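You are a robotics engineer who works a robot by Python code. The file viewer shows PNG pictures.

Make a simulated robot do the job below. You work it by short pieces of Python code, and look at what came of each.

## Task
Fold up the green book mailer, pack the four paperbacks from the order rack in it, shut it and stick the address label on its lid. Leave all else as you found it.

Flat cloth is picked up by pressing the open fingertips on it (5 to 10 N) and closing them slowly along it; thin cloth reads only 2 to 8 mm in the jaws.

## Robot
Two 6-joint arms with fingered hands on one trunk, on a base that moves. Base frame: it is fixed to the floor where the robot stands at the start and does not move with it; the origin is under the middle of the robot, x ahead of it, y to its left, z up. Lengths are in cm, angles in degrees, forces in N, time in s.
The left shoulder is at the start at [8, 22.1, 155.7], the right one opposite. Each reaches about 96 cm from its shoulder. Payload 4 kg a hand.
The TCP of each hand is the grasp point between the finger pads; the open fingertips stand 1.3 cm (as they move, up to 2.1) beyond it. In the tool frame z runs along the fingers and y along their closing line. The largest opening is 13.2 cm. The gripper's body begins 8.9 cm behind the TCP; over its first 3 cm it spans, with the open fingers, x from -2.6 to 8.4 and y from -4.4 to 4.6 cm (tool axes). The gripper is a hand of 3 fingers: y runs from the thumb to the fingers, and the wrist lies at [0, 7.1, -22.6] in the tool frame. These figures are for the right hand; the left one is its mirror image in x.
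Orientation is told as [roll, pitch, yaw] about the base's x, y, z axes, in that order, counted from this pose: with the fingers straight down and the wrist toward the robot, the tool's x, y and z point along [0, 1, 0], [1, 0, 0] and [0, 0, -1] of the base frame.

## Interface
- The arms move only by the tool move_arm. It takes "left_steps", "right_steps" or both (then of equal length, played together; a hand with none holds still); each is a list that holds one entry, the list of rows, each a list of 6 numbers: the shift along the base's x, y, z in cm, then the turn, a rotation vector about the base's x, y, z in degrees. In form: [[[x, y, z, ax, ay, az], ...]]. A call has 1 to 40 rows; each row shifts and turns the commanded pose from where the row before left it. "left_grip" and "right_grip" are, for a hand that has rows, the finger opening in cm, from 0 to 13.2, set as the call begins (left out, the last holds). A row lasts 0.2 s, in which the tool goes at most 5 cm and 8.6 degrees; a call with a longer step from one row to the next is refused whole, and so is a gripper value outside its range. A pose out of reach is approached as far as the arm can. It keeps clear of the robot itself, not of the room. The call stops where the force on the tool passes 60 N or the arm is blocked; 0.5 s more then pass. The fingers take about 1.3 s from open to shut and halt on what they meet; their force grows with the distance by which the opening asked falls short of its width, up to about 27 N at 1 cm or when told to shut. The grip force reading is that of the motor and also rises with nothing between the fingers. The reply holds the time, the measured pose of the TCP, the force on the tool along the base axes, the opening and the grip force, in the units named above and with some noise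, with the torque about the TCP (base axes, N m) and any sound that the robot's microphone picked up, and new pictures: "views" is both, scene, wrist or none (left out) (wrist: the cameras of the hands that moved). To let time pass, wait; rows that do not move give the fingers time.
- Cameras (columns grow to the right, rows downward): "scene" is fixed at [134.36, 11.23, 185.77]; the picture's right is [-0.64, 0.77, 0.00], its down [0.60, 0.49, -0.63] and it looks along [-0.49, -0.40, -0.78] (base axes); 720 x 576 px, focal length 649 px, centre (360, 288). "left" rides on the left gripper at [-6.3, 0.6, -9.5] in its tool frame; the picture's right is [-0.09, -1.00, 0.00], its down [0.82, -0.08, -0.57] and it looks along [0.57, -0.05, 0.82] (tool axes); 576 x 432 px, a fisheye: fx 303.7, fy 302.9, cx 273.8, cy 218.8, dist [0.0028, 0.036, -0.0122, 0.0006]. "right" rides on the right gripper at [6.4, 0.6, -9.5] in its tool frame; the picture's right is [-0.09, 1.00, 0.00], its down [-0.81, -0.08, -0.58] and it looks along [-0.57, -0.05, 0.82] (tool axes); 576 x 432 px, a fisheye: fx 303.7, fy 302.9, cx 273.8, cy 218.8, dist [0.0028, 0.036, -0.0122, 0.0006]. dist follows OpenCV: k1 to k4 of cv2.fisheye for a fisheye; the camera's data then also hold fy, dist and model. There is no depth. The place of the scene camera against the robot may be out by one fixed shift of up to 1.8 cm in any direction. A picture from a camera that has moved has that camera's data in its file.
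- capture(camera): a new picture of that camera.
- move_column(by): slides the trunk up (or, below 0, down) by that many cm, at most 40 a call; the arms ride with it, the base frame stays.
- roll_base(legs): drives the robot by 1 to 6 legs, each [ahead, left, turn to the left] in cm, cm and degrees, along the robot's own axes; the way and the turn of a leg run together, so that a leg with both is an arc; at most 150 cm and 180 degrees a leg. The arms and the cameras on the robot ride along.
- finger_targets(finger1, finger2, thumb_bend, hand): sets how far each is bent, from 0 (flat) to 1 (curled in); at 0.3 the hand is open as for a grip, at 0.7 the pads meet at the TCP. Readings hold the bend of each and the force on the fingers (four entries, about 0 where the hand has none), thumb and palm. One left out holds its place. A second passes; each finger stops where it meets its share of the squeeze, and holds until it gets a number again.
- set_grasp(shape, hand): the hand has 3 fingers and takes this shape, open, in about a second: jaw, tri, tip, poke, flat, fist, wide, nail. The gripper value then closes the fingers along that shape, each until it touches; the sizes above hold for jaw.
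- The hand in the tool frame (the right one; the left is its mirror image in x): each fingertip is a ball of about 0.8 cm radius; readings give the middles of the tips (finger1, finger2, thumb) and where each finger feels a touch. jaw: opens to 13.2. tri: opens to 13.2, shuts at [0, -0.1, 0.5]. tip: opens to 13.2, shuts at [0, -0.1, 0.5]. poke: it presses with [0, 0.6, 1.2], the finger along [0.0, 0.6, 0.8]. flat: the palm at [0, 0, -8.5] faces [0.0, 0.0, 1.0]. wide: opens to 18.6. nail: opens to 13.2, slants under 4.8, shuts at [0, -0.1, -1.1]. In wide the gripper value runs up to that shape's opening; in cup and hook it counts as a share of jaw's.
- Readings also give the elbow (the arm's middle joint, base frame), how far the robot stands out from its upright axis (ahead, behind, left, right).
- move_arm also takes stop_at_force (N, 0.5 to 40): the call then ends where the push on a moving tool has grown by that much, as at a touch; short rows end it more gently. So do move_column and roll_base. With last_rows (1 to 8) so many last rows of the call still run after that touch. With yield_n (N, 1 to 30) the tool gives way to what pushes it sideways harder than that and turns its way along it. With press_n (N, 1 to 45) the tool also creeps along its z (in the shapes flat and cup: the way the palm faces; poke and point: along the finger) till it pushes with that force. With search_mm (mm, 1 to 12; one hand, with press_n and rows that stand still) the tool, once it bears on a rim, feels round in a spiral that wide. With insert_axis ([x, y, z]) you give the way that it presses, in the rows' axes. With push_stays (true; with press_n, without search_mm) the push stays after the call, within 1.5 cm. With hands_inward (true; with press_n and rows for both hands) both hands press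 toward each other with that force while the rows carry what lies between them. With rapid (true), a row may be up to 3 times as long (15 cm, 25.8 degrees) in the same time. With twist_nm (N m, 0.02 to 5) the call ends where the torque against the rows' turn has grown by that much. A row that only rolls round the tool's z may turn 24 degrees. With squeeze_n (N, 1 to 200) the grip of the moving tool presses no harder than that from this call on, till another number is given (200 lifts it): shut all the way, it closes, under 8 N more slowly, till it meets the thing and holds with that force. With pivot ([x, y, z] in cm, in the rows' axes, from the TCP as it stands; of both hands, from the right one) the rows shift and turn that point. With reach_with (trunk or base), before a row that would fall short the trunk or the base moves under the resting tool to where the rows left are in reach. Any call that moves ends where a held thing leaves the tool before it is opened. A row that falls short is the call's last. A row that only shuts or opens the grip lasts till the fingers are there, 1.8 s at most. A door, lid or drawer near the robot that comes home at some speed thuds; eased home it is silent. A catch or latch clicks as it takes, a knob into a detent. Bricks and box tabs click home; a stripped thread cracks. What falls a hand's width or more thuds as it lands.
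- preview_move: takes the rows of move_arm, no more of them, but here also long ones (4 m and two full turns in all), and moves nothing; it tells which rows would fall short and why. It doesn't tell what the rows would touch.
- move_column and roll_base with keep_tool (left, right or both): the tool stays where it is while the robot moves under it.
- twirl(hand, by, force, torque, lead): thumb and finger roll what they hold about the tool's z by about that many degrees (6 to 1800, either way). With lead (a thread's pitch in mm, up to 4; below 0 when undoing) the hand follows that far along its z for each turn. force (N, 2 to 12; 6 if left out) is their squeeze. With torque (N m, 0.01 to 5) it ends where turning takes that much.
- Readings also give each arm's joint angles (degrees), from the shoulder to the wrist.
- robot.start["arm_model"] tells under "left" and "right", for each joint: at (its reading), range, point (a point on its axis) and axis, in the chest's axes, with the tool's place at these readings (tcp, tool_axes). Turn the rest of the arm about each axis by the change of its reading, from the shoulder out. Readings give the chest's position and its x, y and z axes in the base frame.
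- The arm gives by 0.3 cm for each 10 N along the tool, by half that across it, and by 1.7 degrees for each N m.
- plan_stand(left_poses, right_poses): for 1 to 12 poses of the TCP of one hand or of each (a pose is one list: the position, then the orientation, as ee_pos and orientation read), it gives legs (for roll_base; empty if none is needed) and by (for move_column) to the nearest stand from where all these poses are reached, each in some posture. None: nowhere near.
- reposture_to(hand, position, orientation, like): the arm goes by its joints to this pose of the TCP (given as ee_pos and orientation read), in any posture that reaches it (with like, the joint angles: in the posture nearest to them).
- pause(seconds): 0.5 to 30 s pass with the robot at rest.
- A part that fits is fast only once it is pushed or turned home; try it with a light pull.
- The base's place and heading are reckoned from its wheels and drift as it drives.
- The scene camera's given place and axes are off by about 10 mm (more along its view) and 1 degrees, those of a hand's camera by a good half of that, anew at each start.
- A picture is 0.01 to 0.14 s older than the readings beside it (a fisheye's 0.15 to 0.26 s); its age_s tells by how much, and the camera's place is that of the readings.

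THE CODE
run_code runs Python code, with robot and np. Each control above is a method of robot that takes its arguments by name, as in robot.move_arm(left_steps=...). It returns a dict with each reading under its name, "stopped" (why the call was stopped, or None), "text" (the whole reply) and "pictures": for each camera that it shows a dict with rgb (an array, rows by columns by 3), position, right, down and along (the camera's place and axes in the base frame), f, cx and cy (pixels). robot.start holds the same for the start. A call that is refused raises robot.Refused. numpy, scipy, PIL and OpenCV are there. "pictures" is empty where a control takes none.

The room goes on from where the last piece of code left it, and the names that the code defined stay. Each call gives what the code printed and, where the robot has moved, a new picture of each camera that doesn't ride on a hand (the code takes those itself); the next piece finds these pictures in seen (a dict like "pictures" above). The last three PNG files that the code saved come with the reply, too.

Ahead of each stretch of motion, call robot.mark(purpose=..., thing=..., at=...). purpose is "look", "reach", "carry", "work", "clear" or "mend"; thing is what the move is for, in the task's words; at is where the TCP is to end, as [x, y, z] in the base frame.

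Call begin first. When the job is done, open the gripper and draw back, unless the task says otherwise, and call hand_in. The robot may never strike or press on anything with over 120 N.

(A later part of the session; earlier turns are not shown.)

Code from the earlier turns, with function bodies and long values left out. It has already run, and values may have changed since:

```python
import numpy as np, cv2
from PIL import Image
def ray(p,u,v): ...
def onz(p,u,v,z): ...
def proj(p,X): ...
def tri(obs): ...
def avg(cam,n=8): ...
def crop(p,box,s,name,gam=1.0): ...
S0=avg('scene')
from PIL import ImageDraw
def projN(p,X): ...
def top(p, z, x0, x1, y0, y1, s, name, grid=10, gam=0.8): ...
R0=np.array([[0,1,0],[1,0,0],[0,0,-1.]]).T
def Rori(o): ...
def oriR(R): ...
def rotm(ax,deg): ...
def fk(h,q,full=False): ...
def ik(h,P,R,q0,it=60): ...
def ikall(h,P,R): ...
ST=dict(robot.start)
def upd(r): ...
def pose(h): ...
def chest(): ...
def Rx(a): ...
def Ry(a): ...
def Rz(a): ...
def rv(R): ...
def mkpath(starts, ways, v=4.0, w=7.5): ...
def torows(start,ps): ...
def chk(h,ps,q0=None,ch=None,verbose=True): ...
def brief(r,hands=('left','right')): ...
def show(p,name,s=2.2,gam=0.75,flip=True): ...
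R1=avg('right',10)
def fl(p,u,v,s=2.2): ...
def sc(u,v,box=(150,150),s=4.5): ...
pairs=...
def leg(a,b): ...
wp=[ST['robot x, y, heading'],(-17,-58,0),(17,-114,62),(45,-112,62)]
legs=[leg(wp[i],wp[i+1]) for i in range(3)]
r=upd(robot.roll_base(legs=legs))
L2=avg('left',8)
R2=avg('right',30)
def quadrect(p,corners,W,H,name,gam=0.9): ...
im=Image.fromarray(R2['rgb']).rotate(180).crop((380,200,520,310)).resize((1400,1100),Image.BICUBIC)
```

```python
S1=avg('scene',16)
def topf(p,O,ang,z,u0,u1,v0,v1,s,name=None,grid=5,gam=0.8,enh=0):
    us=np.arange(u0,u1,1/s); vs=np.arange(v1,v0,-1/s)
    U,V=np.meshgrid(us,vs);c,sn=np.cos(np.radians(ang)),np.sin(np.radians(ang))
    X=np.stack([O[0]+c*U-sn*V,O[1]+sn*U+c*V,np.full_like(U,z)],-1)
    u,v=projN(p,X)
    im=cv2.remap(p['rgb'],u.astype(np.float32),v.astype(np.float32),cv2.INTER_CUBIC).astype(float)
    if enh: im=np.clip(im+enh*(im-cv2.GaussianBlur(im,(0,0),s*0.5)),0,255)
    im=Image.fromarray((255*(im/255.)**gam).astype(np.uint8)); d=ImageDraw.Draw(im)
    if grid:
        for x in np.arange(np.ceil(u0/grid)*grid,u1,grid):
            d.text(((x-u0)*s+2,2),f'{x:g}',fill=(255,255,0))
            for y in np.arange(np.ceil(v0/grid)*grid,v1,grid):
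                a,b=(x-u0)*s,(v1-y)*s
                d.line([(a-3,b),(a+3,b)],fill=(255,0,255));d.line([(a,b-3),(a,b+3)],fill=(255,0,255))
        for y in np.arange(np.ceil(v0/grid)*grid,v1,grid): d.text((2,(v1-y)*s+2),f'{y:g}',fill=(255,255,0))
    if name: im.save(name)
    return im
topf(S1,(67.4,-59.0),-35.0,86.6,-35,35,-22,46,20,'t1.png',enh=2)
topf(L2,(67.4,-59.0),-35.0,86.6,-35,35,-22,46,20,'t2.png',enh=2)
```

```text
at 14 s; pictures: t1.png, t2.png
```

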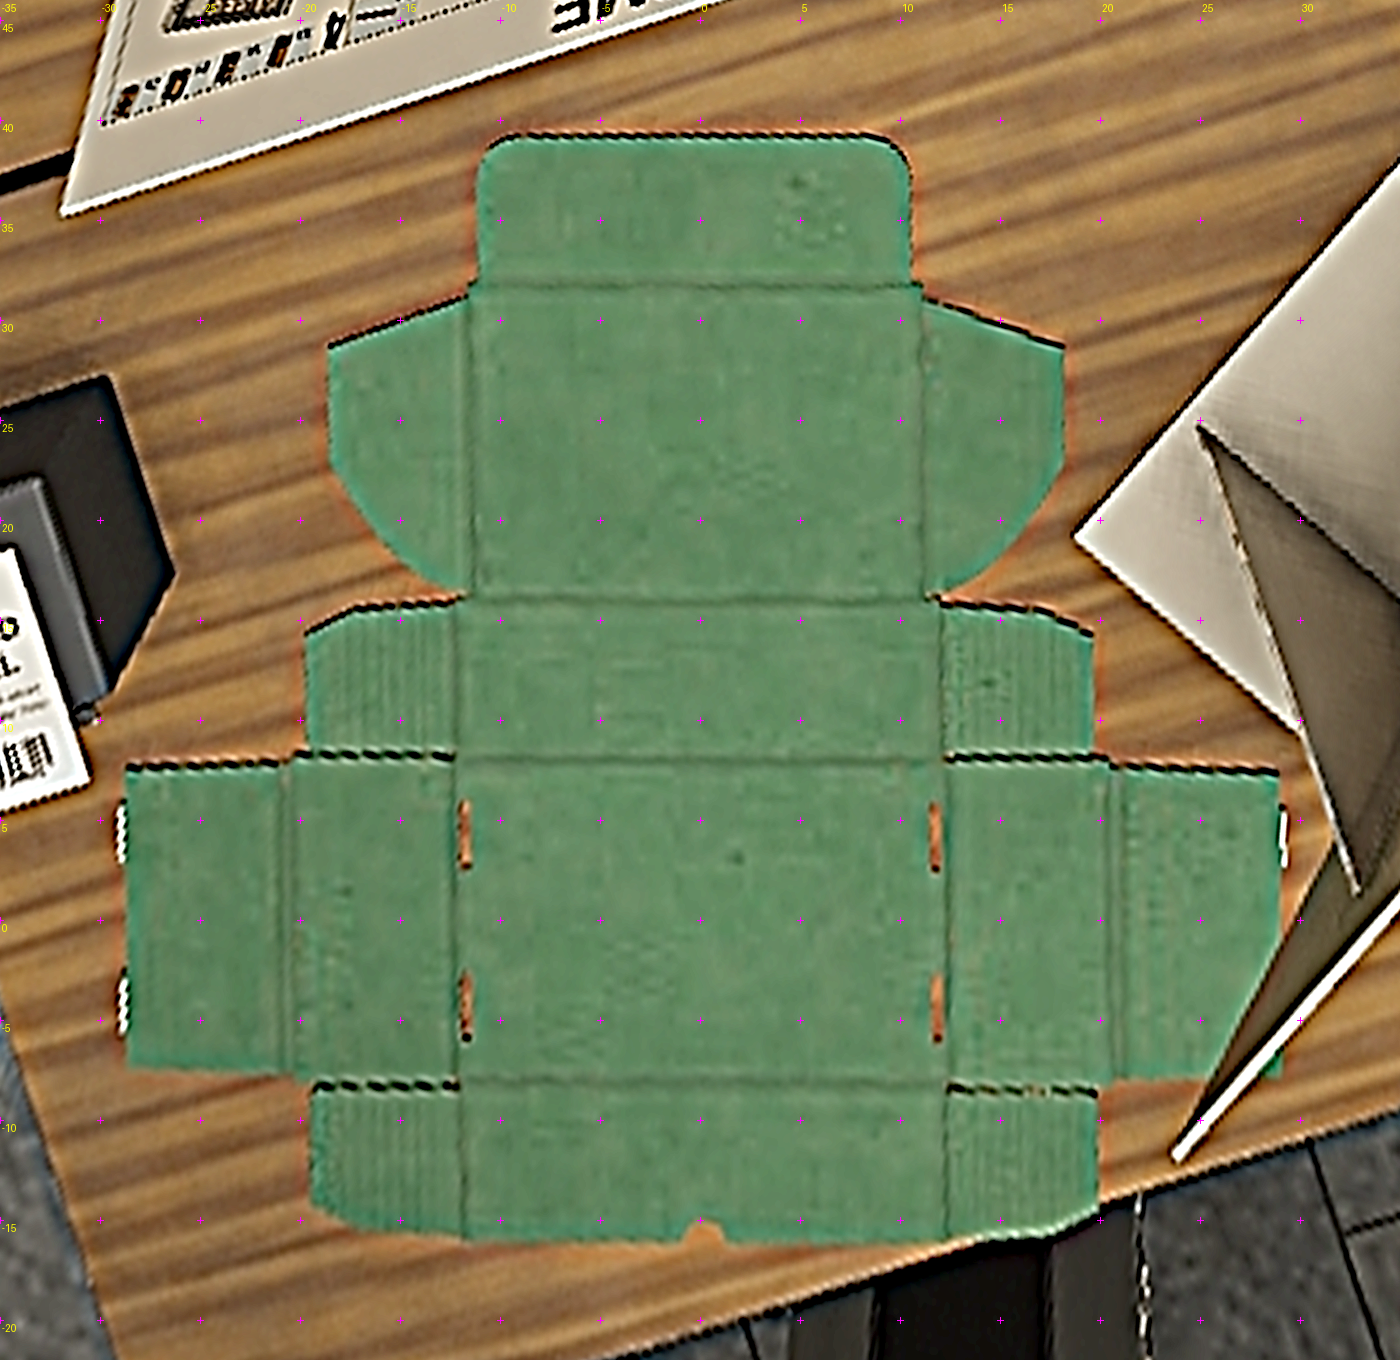

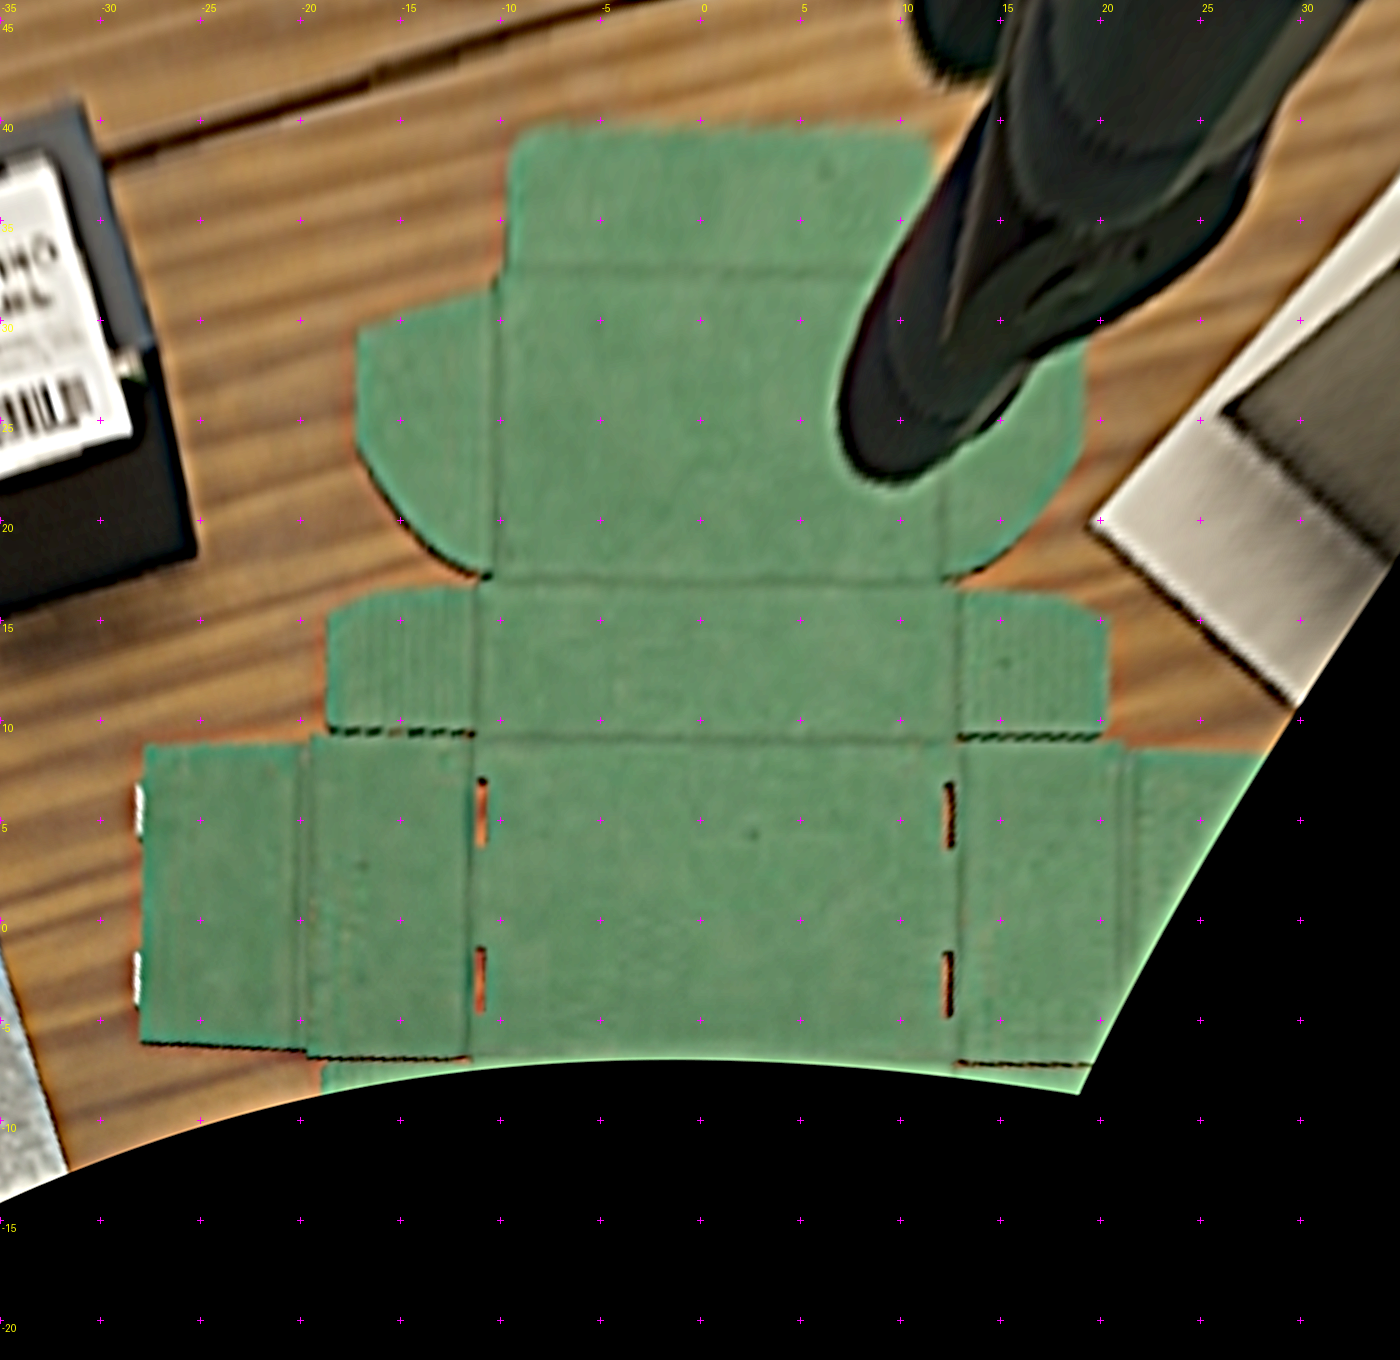

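```python
robot.mark(purpose='reach',thing='front wall of the mailer',at=[60,-74,88])
r=upd(robot.set_grasp(shape='nail',hand='right'));print(r['text'])
R3=avg('right',6)
show(R3,'r.png',2.4,0.55,flip=False)
S2=avg('scene',8);crop(S2,(0,0,140,140),8,'c1.png',0.6)
```

```text
clock: 14.6
left_ee_pos: [43.96, -59.42, 115.97]
left_orientation: [29.8, -0.1, -29.2]
left_contact_force: [-1.1, 0.7, -0.7]
left_wrist_torque: [0.02, 0.0, 0.04]
left_width: 13.18
left_finger_force: 0.0
left_shape: jaw
left_bend: [0.3, 0.3, 0.3]
left_finger forces: [0.1, 0.0, 0.1, 0.0, 0.1, 0.0]
left_fingertips: [[-1.13, 7.41, 0.49], [1.2, 7.39, 0.58], [-0.04, -7.48, 0.29]]
left_joint angles: [-6.8, -11.8, 0.0, 138.5, -43.6, -98.9, -90.3]
left_elbow: [27.1, -96.69, 118.28]
right_ee_pos: [97.72, -90.47, 116.21]
right_orientation: [-40.2, 0.0, 131.3]
right_contact_force: [0.8, 0.3, -0.6]
right_wrist_torque: [0.01, -0.01, 0.0]
right_width: 13.19
right_finger_force: 0.1
right_shape: nail
right_bend: [0.3, 0.3, 0.3]
right_finger forces: [0.1, 0.0, 0.0, 0.1, 0.0, 0.0]
right_fingertips: [[1.23, 7.36, 0.5], [-1.19, 7.42, 0.54], [0.03, -7.49, 0.37]]
right_joint angles: [5.3, -15.7, 0.0, 137.8, -48.3, -92.4, -76.1]
right_elbow: [64.16, -120.38, 118.66]
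trunk travel left (down, up): [-81.0, 3.0]
robot x, y, heading: [45.1, -111.5, 61.2]
stands out: [48.7, 29.0, 34.7, 44.5]
chest position: [45.1, -111.25, 155.67]
chest axes: [[0.4853, 0.8743, -0.001], [-0.8743, 0.4853, 0.0], [0.0005, 0.0008, 1.0]]
at 15 s; pictures: scene, r.png, c1.png
```

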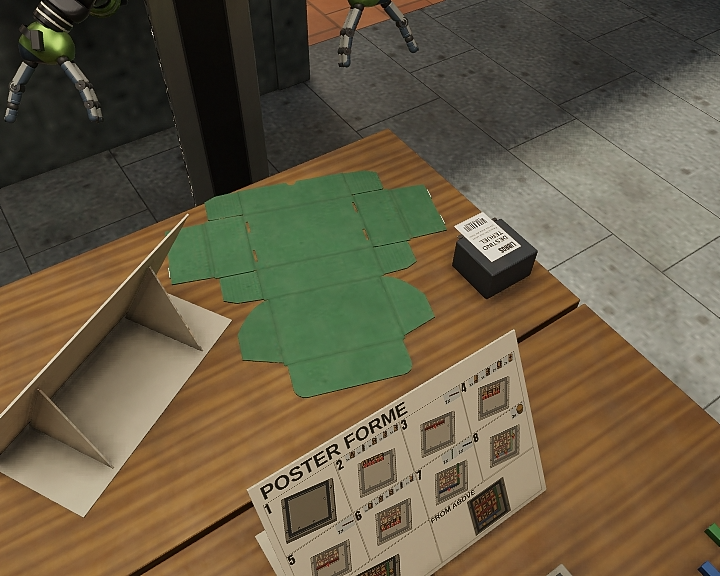

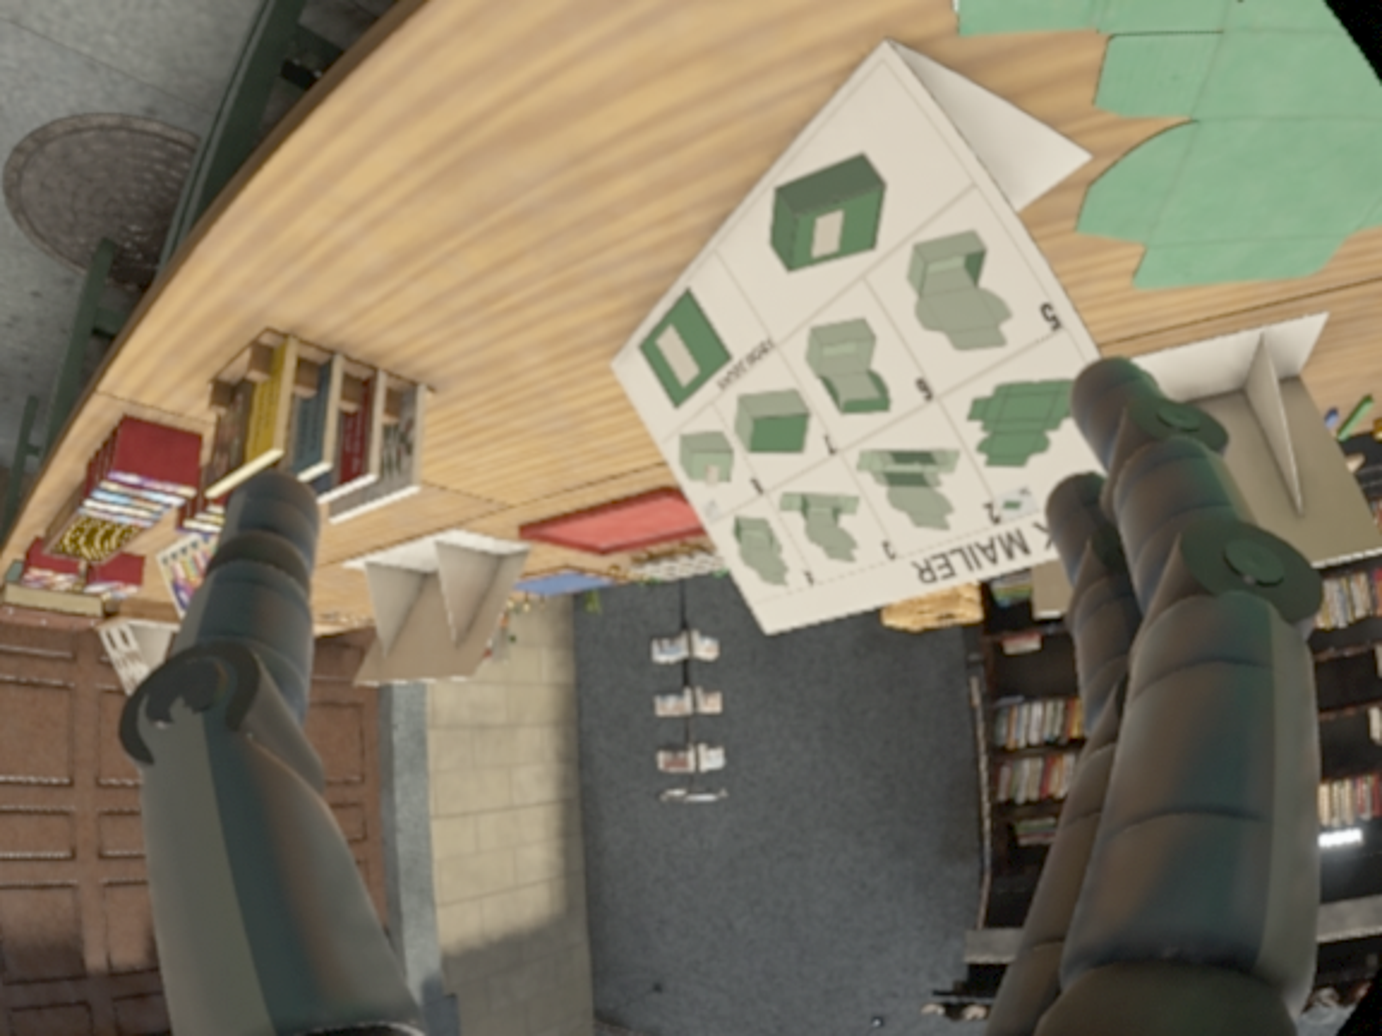

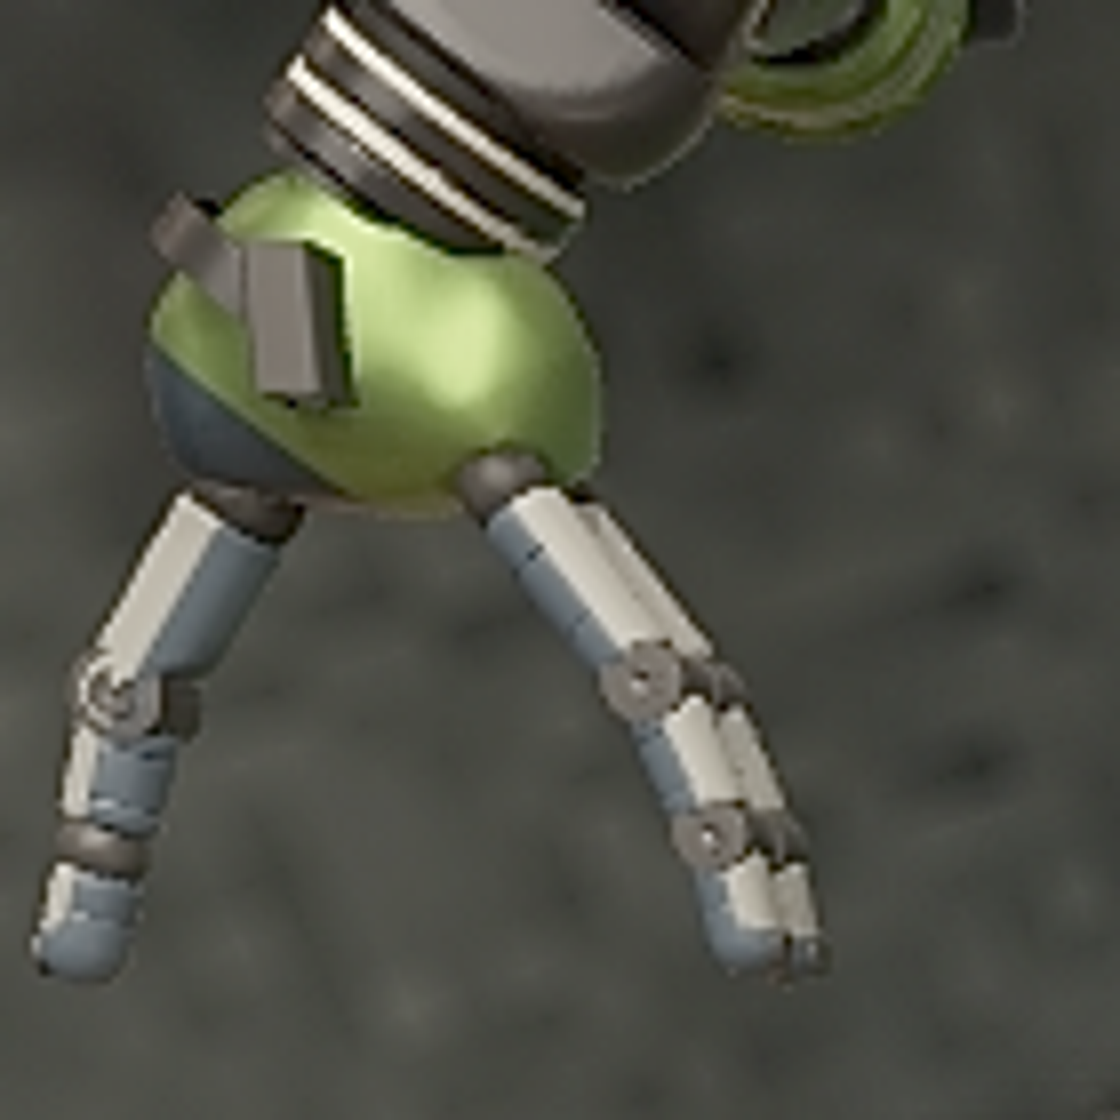

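```python
from scipy.optimize import least_squares
def mir(poly): return [(-u,v) for u,v in poly]
PAN={} # name: (parent, hinge point, hinge axis, polygon)
PAN['base']=(None,None,None,[(-12.3,-8),(12.3,-8),(12.3,8),(-12.3,8)])
PAN['F']=('base',(0,-8),(-1,0),[(-12.1,-8),(12.1,-8),(12.1,-16.05),(1,-16.05),(0.7,-15.3),(0,-15.05),(-0.7,-15.3),(-1,-16.05),(-12.1,-16.05)])
PAN['B']=('base',(0,8),(1,0),[(-12.1,8),(12.1,8),(12.1,16),(-12.1,16)])
ear=[(12.1,8.3),(19.7,8.3),(19.7,14.4),(17.2,15.6),(12.1,15.85)]
wing=[(11.3,16.3),(12.2,16.5),(14.3,17.6),(16.2,19.6),(18.4,22.9),(18.4,28.6),(11.3,31.1)]
for s,n in ((1,'R'),(-1,'L')):
    m=(lambda p:p) if s==1 else mir
    PAN['eB'+n]=('B',(12.1*s,0),(0,-s),m(ear))
    PAN['eF'+n]=('F',(12.1*s,0),(0,-s),m([(u,-v) for u,v in ear]))
    PAN['S'+n]=('base',(12.3*s,0),(0,-s),m([(12.3,-8.1),(20.4,-8.1),(20.4,8.1),(12.3,8.1)]))
    PAN['P'+n]=('S'+n,(20.4*s,0),(0,-s),m([(20.4,-7.8),(21.1,-7.8),(21.1,7.8),(20.4,7.8)]))
    PAN['I'+n]=('P'+n,(21.1*s,0),(0,-s),m([(21.1,-7.8),(28.8,-7.55),(28.8,7.55),(21.1,7.8)]))
PAN['lid']=('B',(0,16),(1,0),[(-11.3,16),(11.3,16),(11.3,31.7),(-11.3,31.7)])
PAN['wR']=('lid',(11.3,0),(0,-1),wing);PAN['wL']=('lid',(-11.3,0),(0,1),mir(wing))
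PAN['T']=('lid',(0,31.7),(1,0),[(-10.9,31.7),(10.9,31.7),(10.9,37.4),(10.3,38.6),(9,39.15),(-9,39.15),(-10.3,38.6),(-10.9,37.4)])
def panT(ang):
    T={}
    for n,(par,hp,ax,poly) in PAN.items():
        if par is None: T[n]=(np.eye(3),np.zeros(3));continue
        R=rotm([ax[0],ax[1],0],ang.get(n,0));p=np.array([hp[0],hp[1],0.]);t=p-R@p
        T[n]=(T[par][0]@R,T[par][0]@t+T[par][1])
    return T
def panpts(ang):
    T=panT(ang);return {n:np.array([T[n][0]@np.array([u,v,0.])+T[n][1] for u,v in PAN[n][3]]) for n in PAN}
def template(s=20,u0=-35,u1=35,v0=-22,v1=46):
    im=np.zeros((int((v1-v0)*s),int((u1-u0)*s)),np.uint8)
    f=lambda poly:np.array([[(u-u0)*s*16,(v1-v)*s*16] for u,v in poly]).astype(np.int32)
    for n in PAN: cv2.fillPoly(im,[f(PAN[n][3])],255,cv2.LINE_AA,4)
    for a in (1,-1):
        for b in (1,-1):
            cv2.fillPoly(im,[f([(a*11.55,b*2.6),(a*12.05,b*2.6),(a*12.05,b*5.95),(a*11.55,b*5.95)])],0,cv2.LINE_AA,4)
    return cv2.GaussianBlur(im.astype(np.float32)/255,(0,0),3)
TPL=template()
FEAT=[(a*u,v) for a in (1,-1) for u,v in [(11.8,4.28),(11.8,-4.28),(28.8,7.55),(28.8,-7.55),(19.3,14.6),(19.3,-14.6),(18.4,28.6),(10.3,38.4),(11.2,31.3),(12.3,16.2),(19.8,8.2),(19.8,-8.2)]]+[(0,-15.5)]
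def green(im):
    im=np.asarray(im).astype(np.float32);g=(im[...,1]-im[...,0])/(im[...,1]+im[...,0]+10)
    return np.clip((g+0.12)/0.32,0,1)
def match(p,O,ang,z,feats=FEAT,srch=40,thr=0.93):
    G=green(topf(p,O,ang,z,-35,35,-22,46,20,None,grid=0,gam=1));out=[]
    c,sn=np.cos(np.radians(ang)),np.sin(np.radians(ang))
    for u,v in feats:
        x,y=int(round((u+35)*20)),int(round((46-v)*20));h=48
        t=TPL[y-h:y+h,x-h:x+h];g=G[y-h-srch:y+h+srch,x-h-srch:x+h+srch]
        if g.shape!=(2*(h+srch),)*2: continue
        m=cv2.matchTemplate(g,t,cv2.TM_CCOEFF_NORMED);_,mx,_,loc=cv2.minMaxLoc(m)
        if mx<thr or min(loc)==0 or max(loc)==2*srch: continue
        uu,vv=u+(loc[0]-srch)/20,v-(loc[1]-srch)/20
        X=np.array([O[0]+c*uu-sn*vv,O[1]+sn*uu+c*vv,z]);px=proj(p,X)
        if 8<px[0]<p['rgb'].shape[1]-8 and 8<px[1]<p['rgb'].shape[0]-8: out.append(((u,v),px,mx,(uu-u,vv-v)))
    return out
for nm,p in (('S',S1),('L2',L2),('R2',R2),('R1',R1)):
    o=match(p,(67.4,-59),-35,86.6,thr=0.88,srch=45);print(nm)
    for a in o: print('  ',a[0],'%.2f'%a[2],np.round(a[3],2).tolist())
```

```text
S
   (11.8, 4.28) 0.98 [-0.05, -0.1]
   (11.8, -4.28) 0.97 [0.05, -0.1]
   (28.8, 7.55) 0.99 [0.1, -0.25]
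   (19.3, 14.6) 1.00 [-0.2, -0.25]
   (19.3, -14.6) 0.95 [0.05, -0.7]
   (18.4, 28.6) 1.00 [-0.35, -0.05]
   (10.3, 38.4) 1.00 [-0.5, 0.0]
   (11.2, 31.3) 0.99 [-0.4, 0.05]
   (12.3, 16.2) 0.98 [-0.1, -0.1]
   (19.8, 8.2) 0.98 [-0.1, -0.2]
   (19.8, -8.2) 0.99 [0.05, -0.05]
   (-11.8, 4.28) 0.98 [0.0, 0.0]
   (-11.8, -4.28) 0.96 [0.1, 0.1]
   (-28.8, 7.55) 0.98 [0.05, -0.05]
   (-28.8, -7.55) 0.99 [0.15, 0.25]
   (-19.3, 14.6) 1.00 [0.05, -0.15]
   (-19.3, -14.6) 1.00 [0.3, 0.25]
   (-18.4, 28.6) 1.00 [-0.15, 0.0]
   (-10.3, 38.4) 1.00 [-0.2, -0.05]
   (-11.2, 31.3) 1.00 [-0.2, 0.1]
   (-12.3, 16.2) 0.98 [-0.15, -0.05]
   (-19.8, 8.2) 0.98 [0.05, -0.1]
   (-19.8, -8.2) 0.98 [0.3, 0.2]
   (0, -15.5) 0.99 [0.2, 0.15]
L2
   (11.8, 4.28) 0.95 [0.6, 0.85]
   (11.8, -4.28) 0.95 [0.5, 1.0]
   (19.3, 14.6) 0.99 [0.55, 0.6]
   (10.3, 38.4) 0.95 [0.7, 0.3]
   (12.3, 16.2) 0.97 [0.7, 0.65]
   (19.8, 8.2) 0.98 [0.5, 0.7]
   (-11.8, 4.28) 0.98 [0.85, 1.05]
   (-11.8, -4.28) 0.98 [0.75, 1.2]
   (-28.8, 7.55) 0.99 [1.0, 1.05]
   (-28.8, -7.55) 1.00 [0.8, 1.5]
   (-19.3, 14.6) 0.99 [1.1, 0.8]
   (-18.4, 28.6) 0.99 [1.25, 0.7]
   (-10.3, 38.4) 0.98 [1.35, 0.45]
   (-11.2, 31.3) 0.99 [1.25, 0.7]
   (-12.3, 16.2) 0.96 [0.95, 0.85]
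   (-19.8, 8.2) 0.98 [1.05, 1.0]
   (-19.8, -8.2) 0.93 [0.75, 1.4]
R2
   (28.8, 7.55) 0.98 [0.9, 1.8]
   (19.3, 14.6) 1.00 [0.7, 1.9]
   (18.4, 28.6) 0.99 [0.75, 2.0]
   (10.3, 38.4) 0.98 [0.6, 2.2]
   (11.2, 31.3) 0.99 [0.75, 2.2]
   (12.3, 16.2) 0.97 [0.8, 2.05]
   (19.8, 8.2) 0.99 [0.75, 1.95]
R1
   (28.8, 7.55) 0.97 [-1.55, 1.45]
   (28.8, -7.55) 0.97 [-1.4, 1.95]
   (19.3, 14.6) 0.98 [-1.45, 1.3]
   (19.3, -14.6) 0.89 [-1.55, 1.35]
   (18.4, 28.6) 0.97 [-1.4, 1.4]
   (10.3, 38.4) 0.97 [-1.4, 1.45]
   (11.2, 31.3) 0.97 [-1.45, 1.4]
   (12.3, 16.2) 0.98 [-1.5, 1.3]
   (19.8, 8.2) 0.97 [-1.4, 1.45]
   (19.8, -8.2) 0.97 [-1.4, 1.7]
   (-11.8, 4.28) 0.96 [-0.8, 1.05]
   (-11.8, -4.28) 0.96 [-0.75, 1.15]
   (-19.3, 14.6) 1.00 [-0.8, 0.85]
   (-19.3, -14.6) 0.98 [-0.45, 1.25]
   (-18.4, 28.6) 1.00 [-0.95, 1.2]
   (-10.3, 38.4) 0.99 [-1.0, 1.35]
   (-11.2, 31.3) 0.99 [-1.1, 1.25]
   (-12.3, 16.2) 0.99 [-0.95, 1.05]
   (0, -15.5) 0.99 [-0.75, 1.6]
at 15 s; pictures: none, as the robot has not moved
```

```python
def tooldir(p,h,u,v):
    P,R=pose(h);o,d=ray(p,u,v);return R.T@(o-P),R.T@d
for nm,(u,v),x in [('k1',(1254,570),2.3),('k2',(1176,420),2.1),('tk1',(190,690),1.15),('tk2',(258,565),0.3),('tip',(1116,400),1.23),('tip2',(1080,508),-1.19),('ttip',(272,518),0.03)]:
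    o,d=tooldir(R3,'right',u/2.4-.5,v/2.4-.5);print(nm,o+d*(x-o[0])/d[0])
# mailer frame
MF={'O':np.array([68.7,-58.55,86.5]),'a':-35.2}
def MR(): return Rz(MF['a'])
def toW(p): return MF['O']+MR()@np.asarray(p,float)
def toM(P): return MR().T@(np.asarray(P,float)-MF['O'])
RM0=Rz(90)@R0   # yaw 0 in the mailer frame: tool y along +v, z down
def ori(yaw=0,fwd=0,right=0,post=0):
    # yaw about the tool, then lean: fingers point toward +v by fwd, toward +u by right
    return Rz(post)@Ry(-right)@Rx(fwd)@Rz(yaw)@RM0
def W(p,R): return (toW(p),MR()@R)
def poseM(h):
    P,R=pose(h);return toM(P),MR().T@R
def tipsM(h):
    P,R=poseM(h);return np.array([P+R@np.array(t) for t in ST[h+'_fingertips']])
print(ori(0,20,0).round(2),ori(-90,0,25).round(2),sep='\n')
for h in ('left','right'): print(poseM(h)[0],poseM(h)[1].round(2).tolist())
print('card', [toM(x) for x in [(94,-53,86.5),onz(R2,*fl(R2,519,1037,2.5),86.6),onz(R2,*fl(R2,305,916,2.5),86.6),onz(R2,*fl(R2,805,700,2.5),86.6)]])
print('table edge',[toM(onz(R2,*fl(R2,*a,2.5),86.5)) for a in [(970,1080),(1200,850),(1340,670)]],[toM(onz(L2,*fl(L2,*a),86.5)) for a in [(400,945),(452,640),(485,507)]])
```

```text
k1 [ 2.3  6.  -5.2]
k2 [ 2.1  7.3 -1.8]
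tk1 [ 1.2 -5.5 -4.7]
tk2 [ 0.3 -6.6 -1.1]
tip [1.2 7.9 0.5]
tip2 [-1.2  7.9  0.8]
ttip [ 0.  -7.4  0.8]
[[-1.   0.   0. ]
 [ 0.   0.9  0.3]
 [ 0.   0.3 -0.9]]
[[ 0.   0.9  0.4]
 [ 1.   0.   0. ]
 [ 0.   0.4 -0.9]]
[-19.7 -15.   29.5] [[-0.09, 0.99, -0.05], [0.86, 0.1, 0.49], [0.5, 0.0, -0.87]]
[42.1 -9.4 29.7] [[-0.18, -0.97, 0.15], [-0.74, 0.23, 0.63], [-0.65, 0.0, -0.76]]
card [array([17.5, 19.1,  0. ]), array([33.1,  7.9,  0.1]), array([18.9, 20.3,  0.1]), array([60.5, 38.5,  0.1])]
table edge [array([53.3, -2.1,  0. ]), array([75.9,  5.2,  0. ]), array([110.6,  15.7,   0. ])] [array([-32.4, -13.5,   0. ]), array([-40.3,  11.1,   0. ]), array([-46.7,  32.3,   0. ])]
at 15 s; pictures: none, as the robot has not moved
```

```python
def handpts(h,P,R,w,tips=None):
    # spheres (centre, radius) in the frame of P,R
    sx=1 if h=='right' else -1;S=[]
    def cap(a,b,r0,r1=None,n=5):
        r1=r1 or r0
        for t in np.linspace(0,1,n): S.append((np.array(a)*(1-t)+np.array(b)*t,r0*(1-t)+r1*t))
    tp=tips or [(1.2*sx,w/2+0.8,0.5),(-1.2*sx,w/2+0.8,0.5),(0,-w/2-0.85,0.4)]
    for x,y,z in tp:
        sg=1 if y>0 else -1;ya=abs(y)
        a=np.radians(np.interp(ya,[0.8,7.4,10],[-12,10,25])) if z>-0.1 or ya>5 else np.radians(-45)
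        k2=np.array([ya-2.1*np.sin(a),z-2.1*np.cos(a)]);B=np.array([2.9,-9.]);d=np.linalg.norm(k2-B);L1,L2=4.9,3.5
        c=np.clip((L1**2+d*d-L2**2)/(2*L1*d),-1,1);ph=np.arctan2(*(k2-B))+np.arccos(c)
        k1=B+L1*np.array([np.sin(ph),np.cos(ph)])
        f=lambda q:(x,sg*q[0],q[1])
        cap(f(B),f(k1),1.1);cap(f(k1),f(k2),1.0,0.9,4);cap(f(k2),f((ya,z)),0.85,0.8,3)
    cap((0,-1.7,-11.3),(0,1.7,-11.3),2.9,n=3)
    cap((6.6*sx,0.6,-10.5),(7.2*sx,0.6,-11.8),1.7,n=2);cap((3*sx,0.6,-12.5),(7*sx,0.6,-12.5),0.9,n=3)
    cap((0,2.0,-16.5),(0,7.1,-22.6),3.8,4.8,4)
    return np.array([P+R@s[0] for s in S]),np.array([s[1] for s in S])
def dpoly(C,poly):
    # distance of points to a planar polygon
    n=np.cross(poly[1]-poly[0],poly[2]-poly[0]);k=2
    while np.linalg.norm(n)<1e-6: k+=1;n=np.cross(poly[1]-poly[0],poly[k]-poly[0])
    n/=np.linalg.norm(n);e1=(poly[1]-poly[0])/np.linalg.norm(poly[1]-poly[0]);e2=np.cross(n,e1)
    pl=np.c_[(poly-poly[0])@e1,(poly-poly[0])@e2].astype(np.float32)
    d=[];
    for c in C-poly[0]:
        t=cv2.pointPolygonTest(pl,(float(c@e1),float(c@e2)),True);d.append(np.hypot(max(-t,0),c@n))
    return np.array(d)
OBS={'card':np.array([[33.1,7.9,0],[60.5,38.5,0],[50,48,26],[22.3,17,26.]]),
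     'disp':np.array([[-25.6,18.5,7.5],[-29,30,7.5],[-39.5,26.5,7.5],[-36,15,7.5]])}
BOX={'o':np.zeros(3),'a':0.}
def toB(P): return Rz(-BOX['a'])@(np.asarray(P,float)-BOX['o'])
def fromB(p): return BOX['o']+Rz(BOX['a'])@np.asarray(p,float)
def armpts(h,q):
    c,A=chest();P,R,pts,axs=fk(h,q,True);e,wr=toM(c+A@pts[2]),toM(c+A@pts[4])
    return np.array([e+(wr-e)*t for t in np.linspace(0,1,8)]),np.full(8,5.0)
def clear(h,p,R,w,ang=None,thr=2.0,other=None,q=None,tips=None):
    C,r=handpts(h,np.array(p,float),R,w,tips);out={}
    if q is not None:
        a,b=armpts(h,q);C=np.r_[C,a];r=np.r_[r,b]
    out['table']=(C[:,2]-r).min()
    for n,pl in OBS.items(): out[n]=(dpoly(C,pl)-r).min()
    if ang is not None:
        for n,pl in panpts(ang).items(): out[n]=(dpoly(C,np.array([fromB(x) for x in pl])+[0,0,0.1])-r).min()-0.1
    if other is not None:
        out['other']=(np.linalg.norm(C[:,None]-other[0][None],axis=2)-r[:,None]-other[1][None]).min()
    return {k:round(float(v),1) for k,v in out.items() if v<thr or k=='other'}
def plan(ways,v=4.0,w=7.5,preview=True,verbose=True):
    starts={h:pose(h) for h in ways}
    pp=mkpath(starts,{h:[W(*x) for x in ways[h]] for h in ways},v,w)
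    kw={h+'_steps':[torows(starts[h],pp[h])] for h in ways}
    qq={h:chk(h,pp[h],verbose=verbose)[0] for h in ways}
    if preview and len(next(iter(pp.values())))<=40:
        t=robot.preview_move(**kw)['text']
        if verbose or 'every row' not in t: print('\n'.join(l for l in t.split('\n') if 'fingertips' not in l))
    return kw,pp,qq
kw,pp,qq=plan({'left':[((-12,-6,16),ori(-90,15,10)),((-6,-1,4),ori(-90,0,22))],'right':[((24,-18,20),ori(35,32,0)),((4.5,-17.5,4),ori(0,22,0))]})
for i in range(0,len(pp['left']),2):
    L=(toM(pp['left'][i][0]),MR().T@pp['left'][i][1]);Rr=(toM(pp['right'][i][0]),MR().T@pp['right'][i][1])
    print(i,clear('right',*Rr,8,{},5,handpts('left',*L,8),qq['right'][i]))
```

```text
left n 14 maxerr 0.00 min [-10.6  -9.6  61.4 -42.1 -99.  -89.7] max [ -7.5  21.2 133.8 -18.1 -84.5 -83.6] end [-10.6  21.2  61.4 -18.1 -84.5 -83.6] maxstep 8
right n 14 maxerr 5.17 min [ -39.2  -18.3   87.9  -48.2 -115.   -68.6] max [  0.7   1.3 136.9  13.1 -99.4  46.6] end [ -39.2    1.3   87.9   13.1 -101.8   46.6] maxstep 12
right hand would fall short: row 4, 5, 6, 7, 8, 9, 10, 11, 12, 13, 14 (row 4: joint 5 at its end (1 is at the shoulder); short by 1.1 cm and 2.0 degrees; another posture of the arm reaches the last pose; with reach_with the robot looks for a place from which the rows are in reach)
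0 {'other': 31.1}
2 {'other': 26.7}
4 {'other': 23.5}
6 {'other': 22.1}
8 {'other': 18.1}
10 {'other': 15.0}
12 {'table': 3.2, 'other': 11.3}
at 15 s; pictures: scene
```

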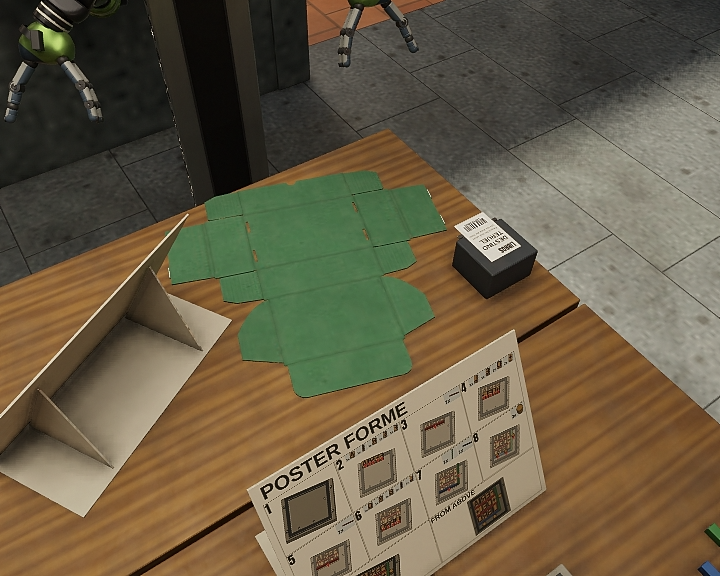

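```python
kw,pp,qq=plan({'left':[((-12,-6,16),ori(-90,15,10)),((-6,-1,4),ori(-90,0,22))],'right':[((22,-14,16),ori(40,47,-10)),((4.5,-17.5,4),ori(0,24,0))]})
print(qq['right'][:,5])
if np.abs(qq['right'][:,5]).max()<111:
    robot.mark(purpose='reach',thing='front wall of the mailer (left hand to its floor)',at=[float(x) for x in toW((4.5,-17.5,4))])
    r=upd(robot.move_arm(**kw,left_grip=0.0,right_grip=2.0));print(r['text'])
    R4=avg('right',6);L4=avg('left',6);S4=avg('scene',8)
    show(R4,'r.png',2.4,0.6,flip=False);show(L4,'l.png');crop(S4,(200,40,420,260),6,'c1.png',0.7)
```

```text
left n 13 maxerr 0.00 min [-10.6  -9.6  61.4 -42.1 -99.  -89.7] max [ -7.5  21.2 133.8 -18.1 -84.5 -83.6] end [-10.6  21.2  61.4 -18.1 -84.5 -83.6] maxstep 10
right n 13 maxerr 0.01 min [ -40.1  -23.5   88.7  -46.  -105.1  -66.7] max [  1.5   0.5 136.2  11.8 -95.9  47.2] end [ -40.1    0.5   88.7   11.8 -100.2   47.2] maxstep 11
every row is in reach
[ -96.5  -99.8 -101.9 -102.6 -101.9  -99.6  -95.9 -100.8 -103.8 -105.1 -104.8 -103.2 -100.2]
clock: 18.6
left_ee_pos: [63.41, -55.96, 90.5]
left_orientation: [0.0, -22.0, -35.1]
left_contact_force: [-0.3, -0.4, -0.4]
left_wrist_torque: [-0.01, 0.0, 0.01]
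left_width: 2.55
left_finger_force: 0.2
left_shape: jaw
left_bend: [0.62, 0.62, 0.63]
left_finger forces: [0.0, 0.0, 0.1, 0.0, 0.0, 0.0]
left_fingertips: [[-1.15, 2.16, 0.51], [1.25, 2.24, 0.43], [0.02, -2.22, 0.33]]
left_joint angles: [-10.8, 20.8, 0.0, 62.5, -17.9, -85.0, -83.5]
left_elbow: [40.17, -80.86, 122.0]
right_ee_pos: [62.26, -75.4, 90.41]
right_orientation: [0.0, -23.8, 54.9]
right_contact_force: [0.0, 0.2, 0.1]
right_wrist_torque: [0.0, -0.03, 0.01]
right_width: 2.03
right_finger_force: 0.0
right_shape: nail
right_bend: [0.7, 0.7, 0.48]
right_finger forces: [0.0, 0.1, 0.0, 0.0, 0.0, 0.1]
right_fingertips: [[1.26, 1.81, -1.1], [-1.16, 1.79, -1.13], [-0.04, -1.92, -1.21]]
right_joint angles: [-40.5, 0.1, 0.0, 89.4, 11.8, -100.5, 47.7]
right_elbow: [67.27, -111.35, 118.46]
left joints allow a turn about the tool's z of: [80.0, -80.0]
right joints allow a turn about the tool's z of: [110.0, -230.0]
trunk travel left (down, up): [-81.0, 3.0]
robot x, y, heading: [45.1, -111.5, 61.2]
stands out: [62.6, 29.0, 30.5, 32.2]
chest position: [45.09, -111.04, 155.61]
chest axes: [[0.4853, 0.8743, -0.002], [-0.8743, 0.4853, -0.0002], [0.0008, 0.0019, 1.0]]
at 19 s; pictures: scene, r.png, l.png, c1.png
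```

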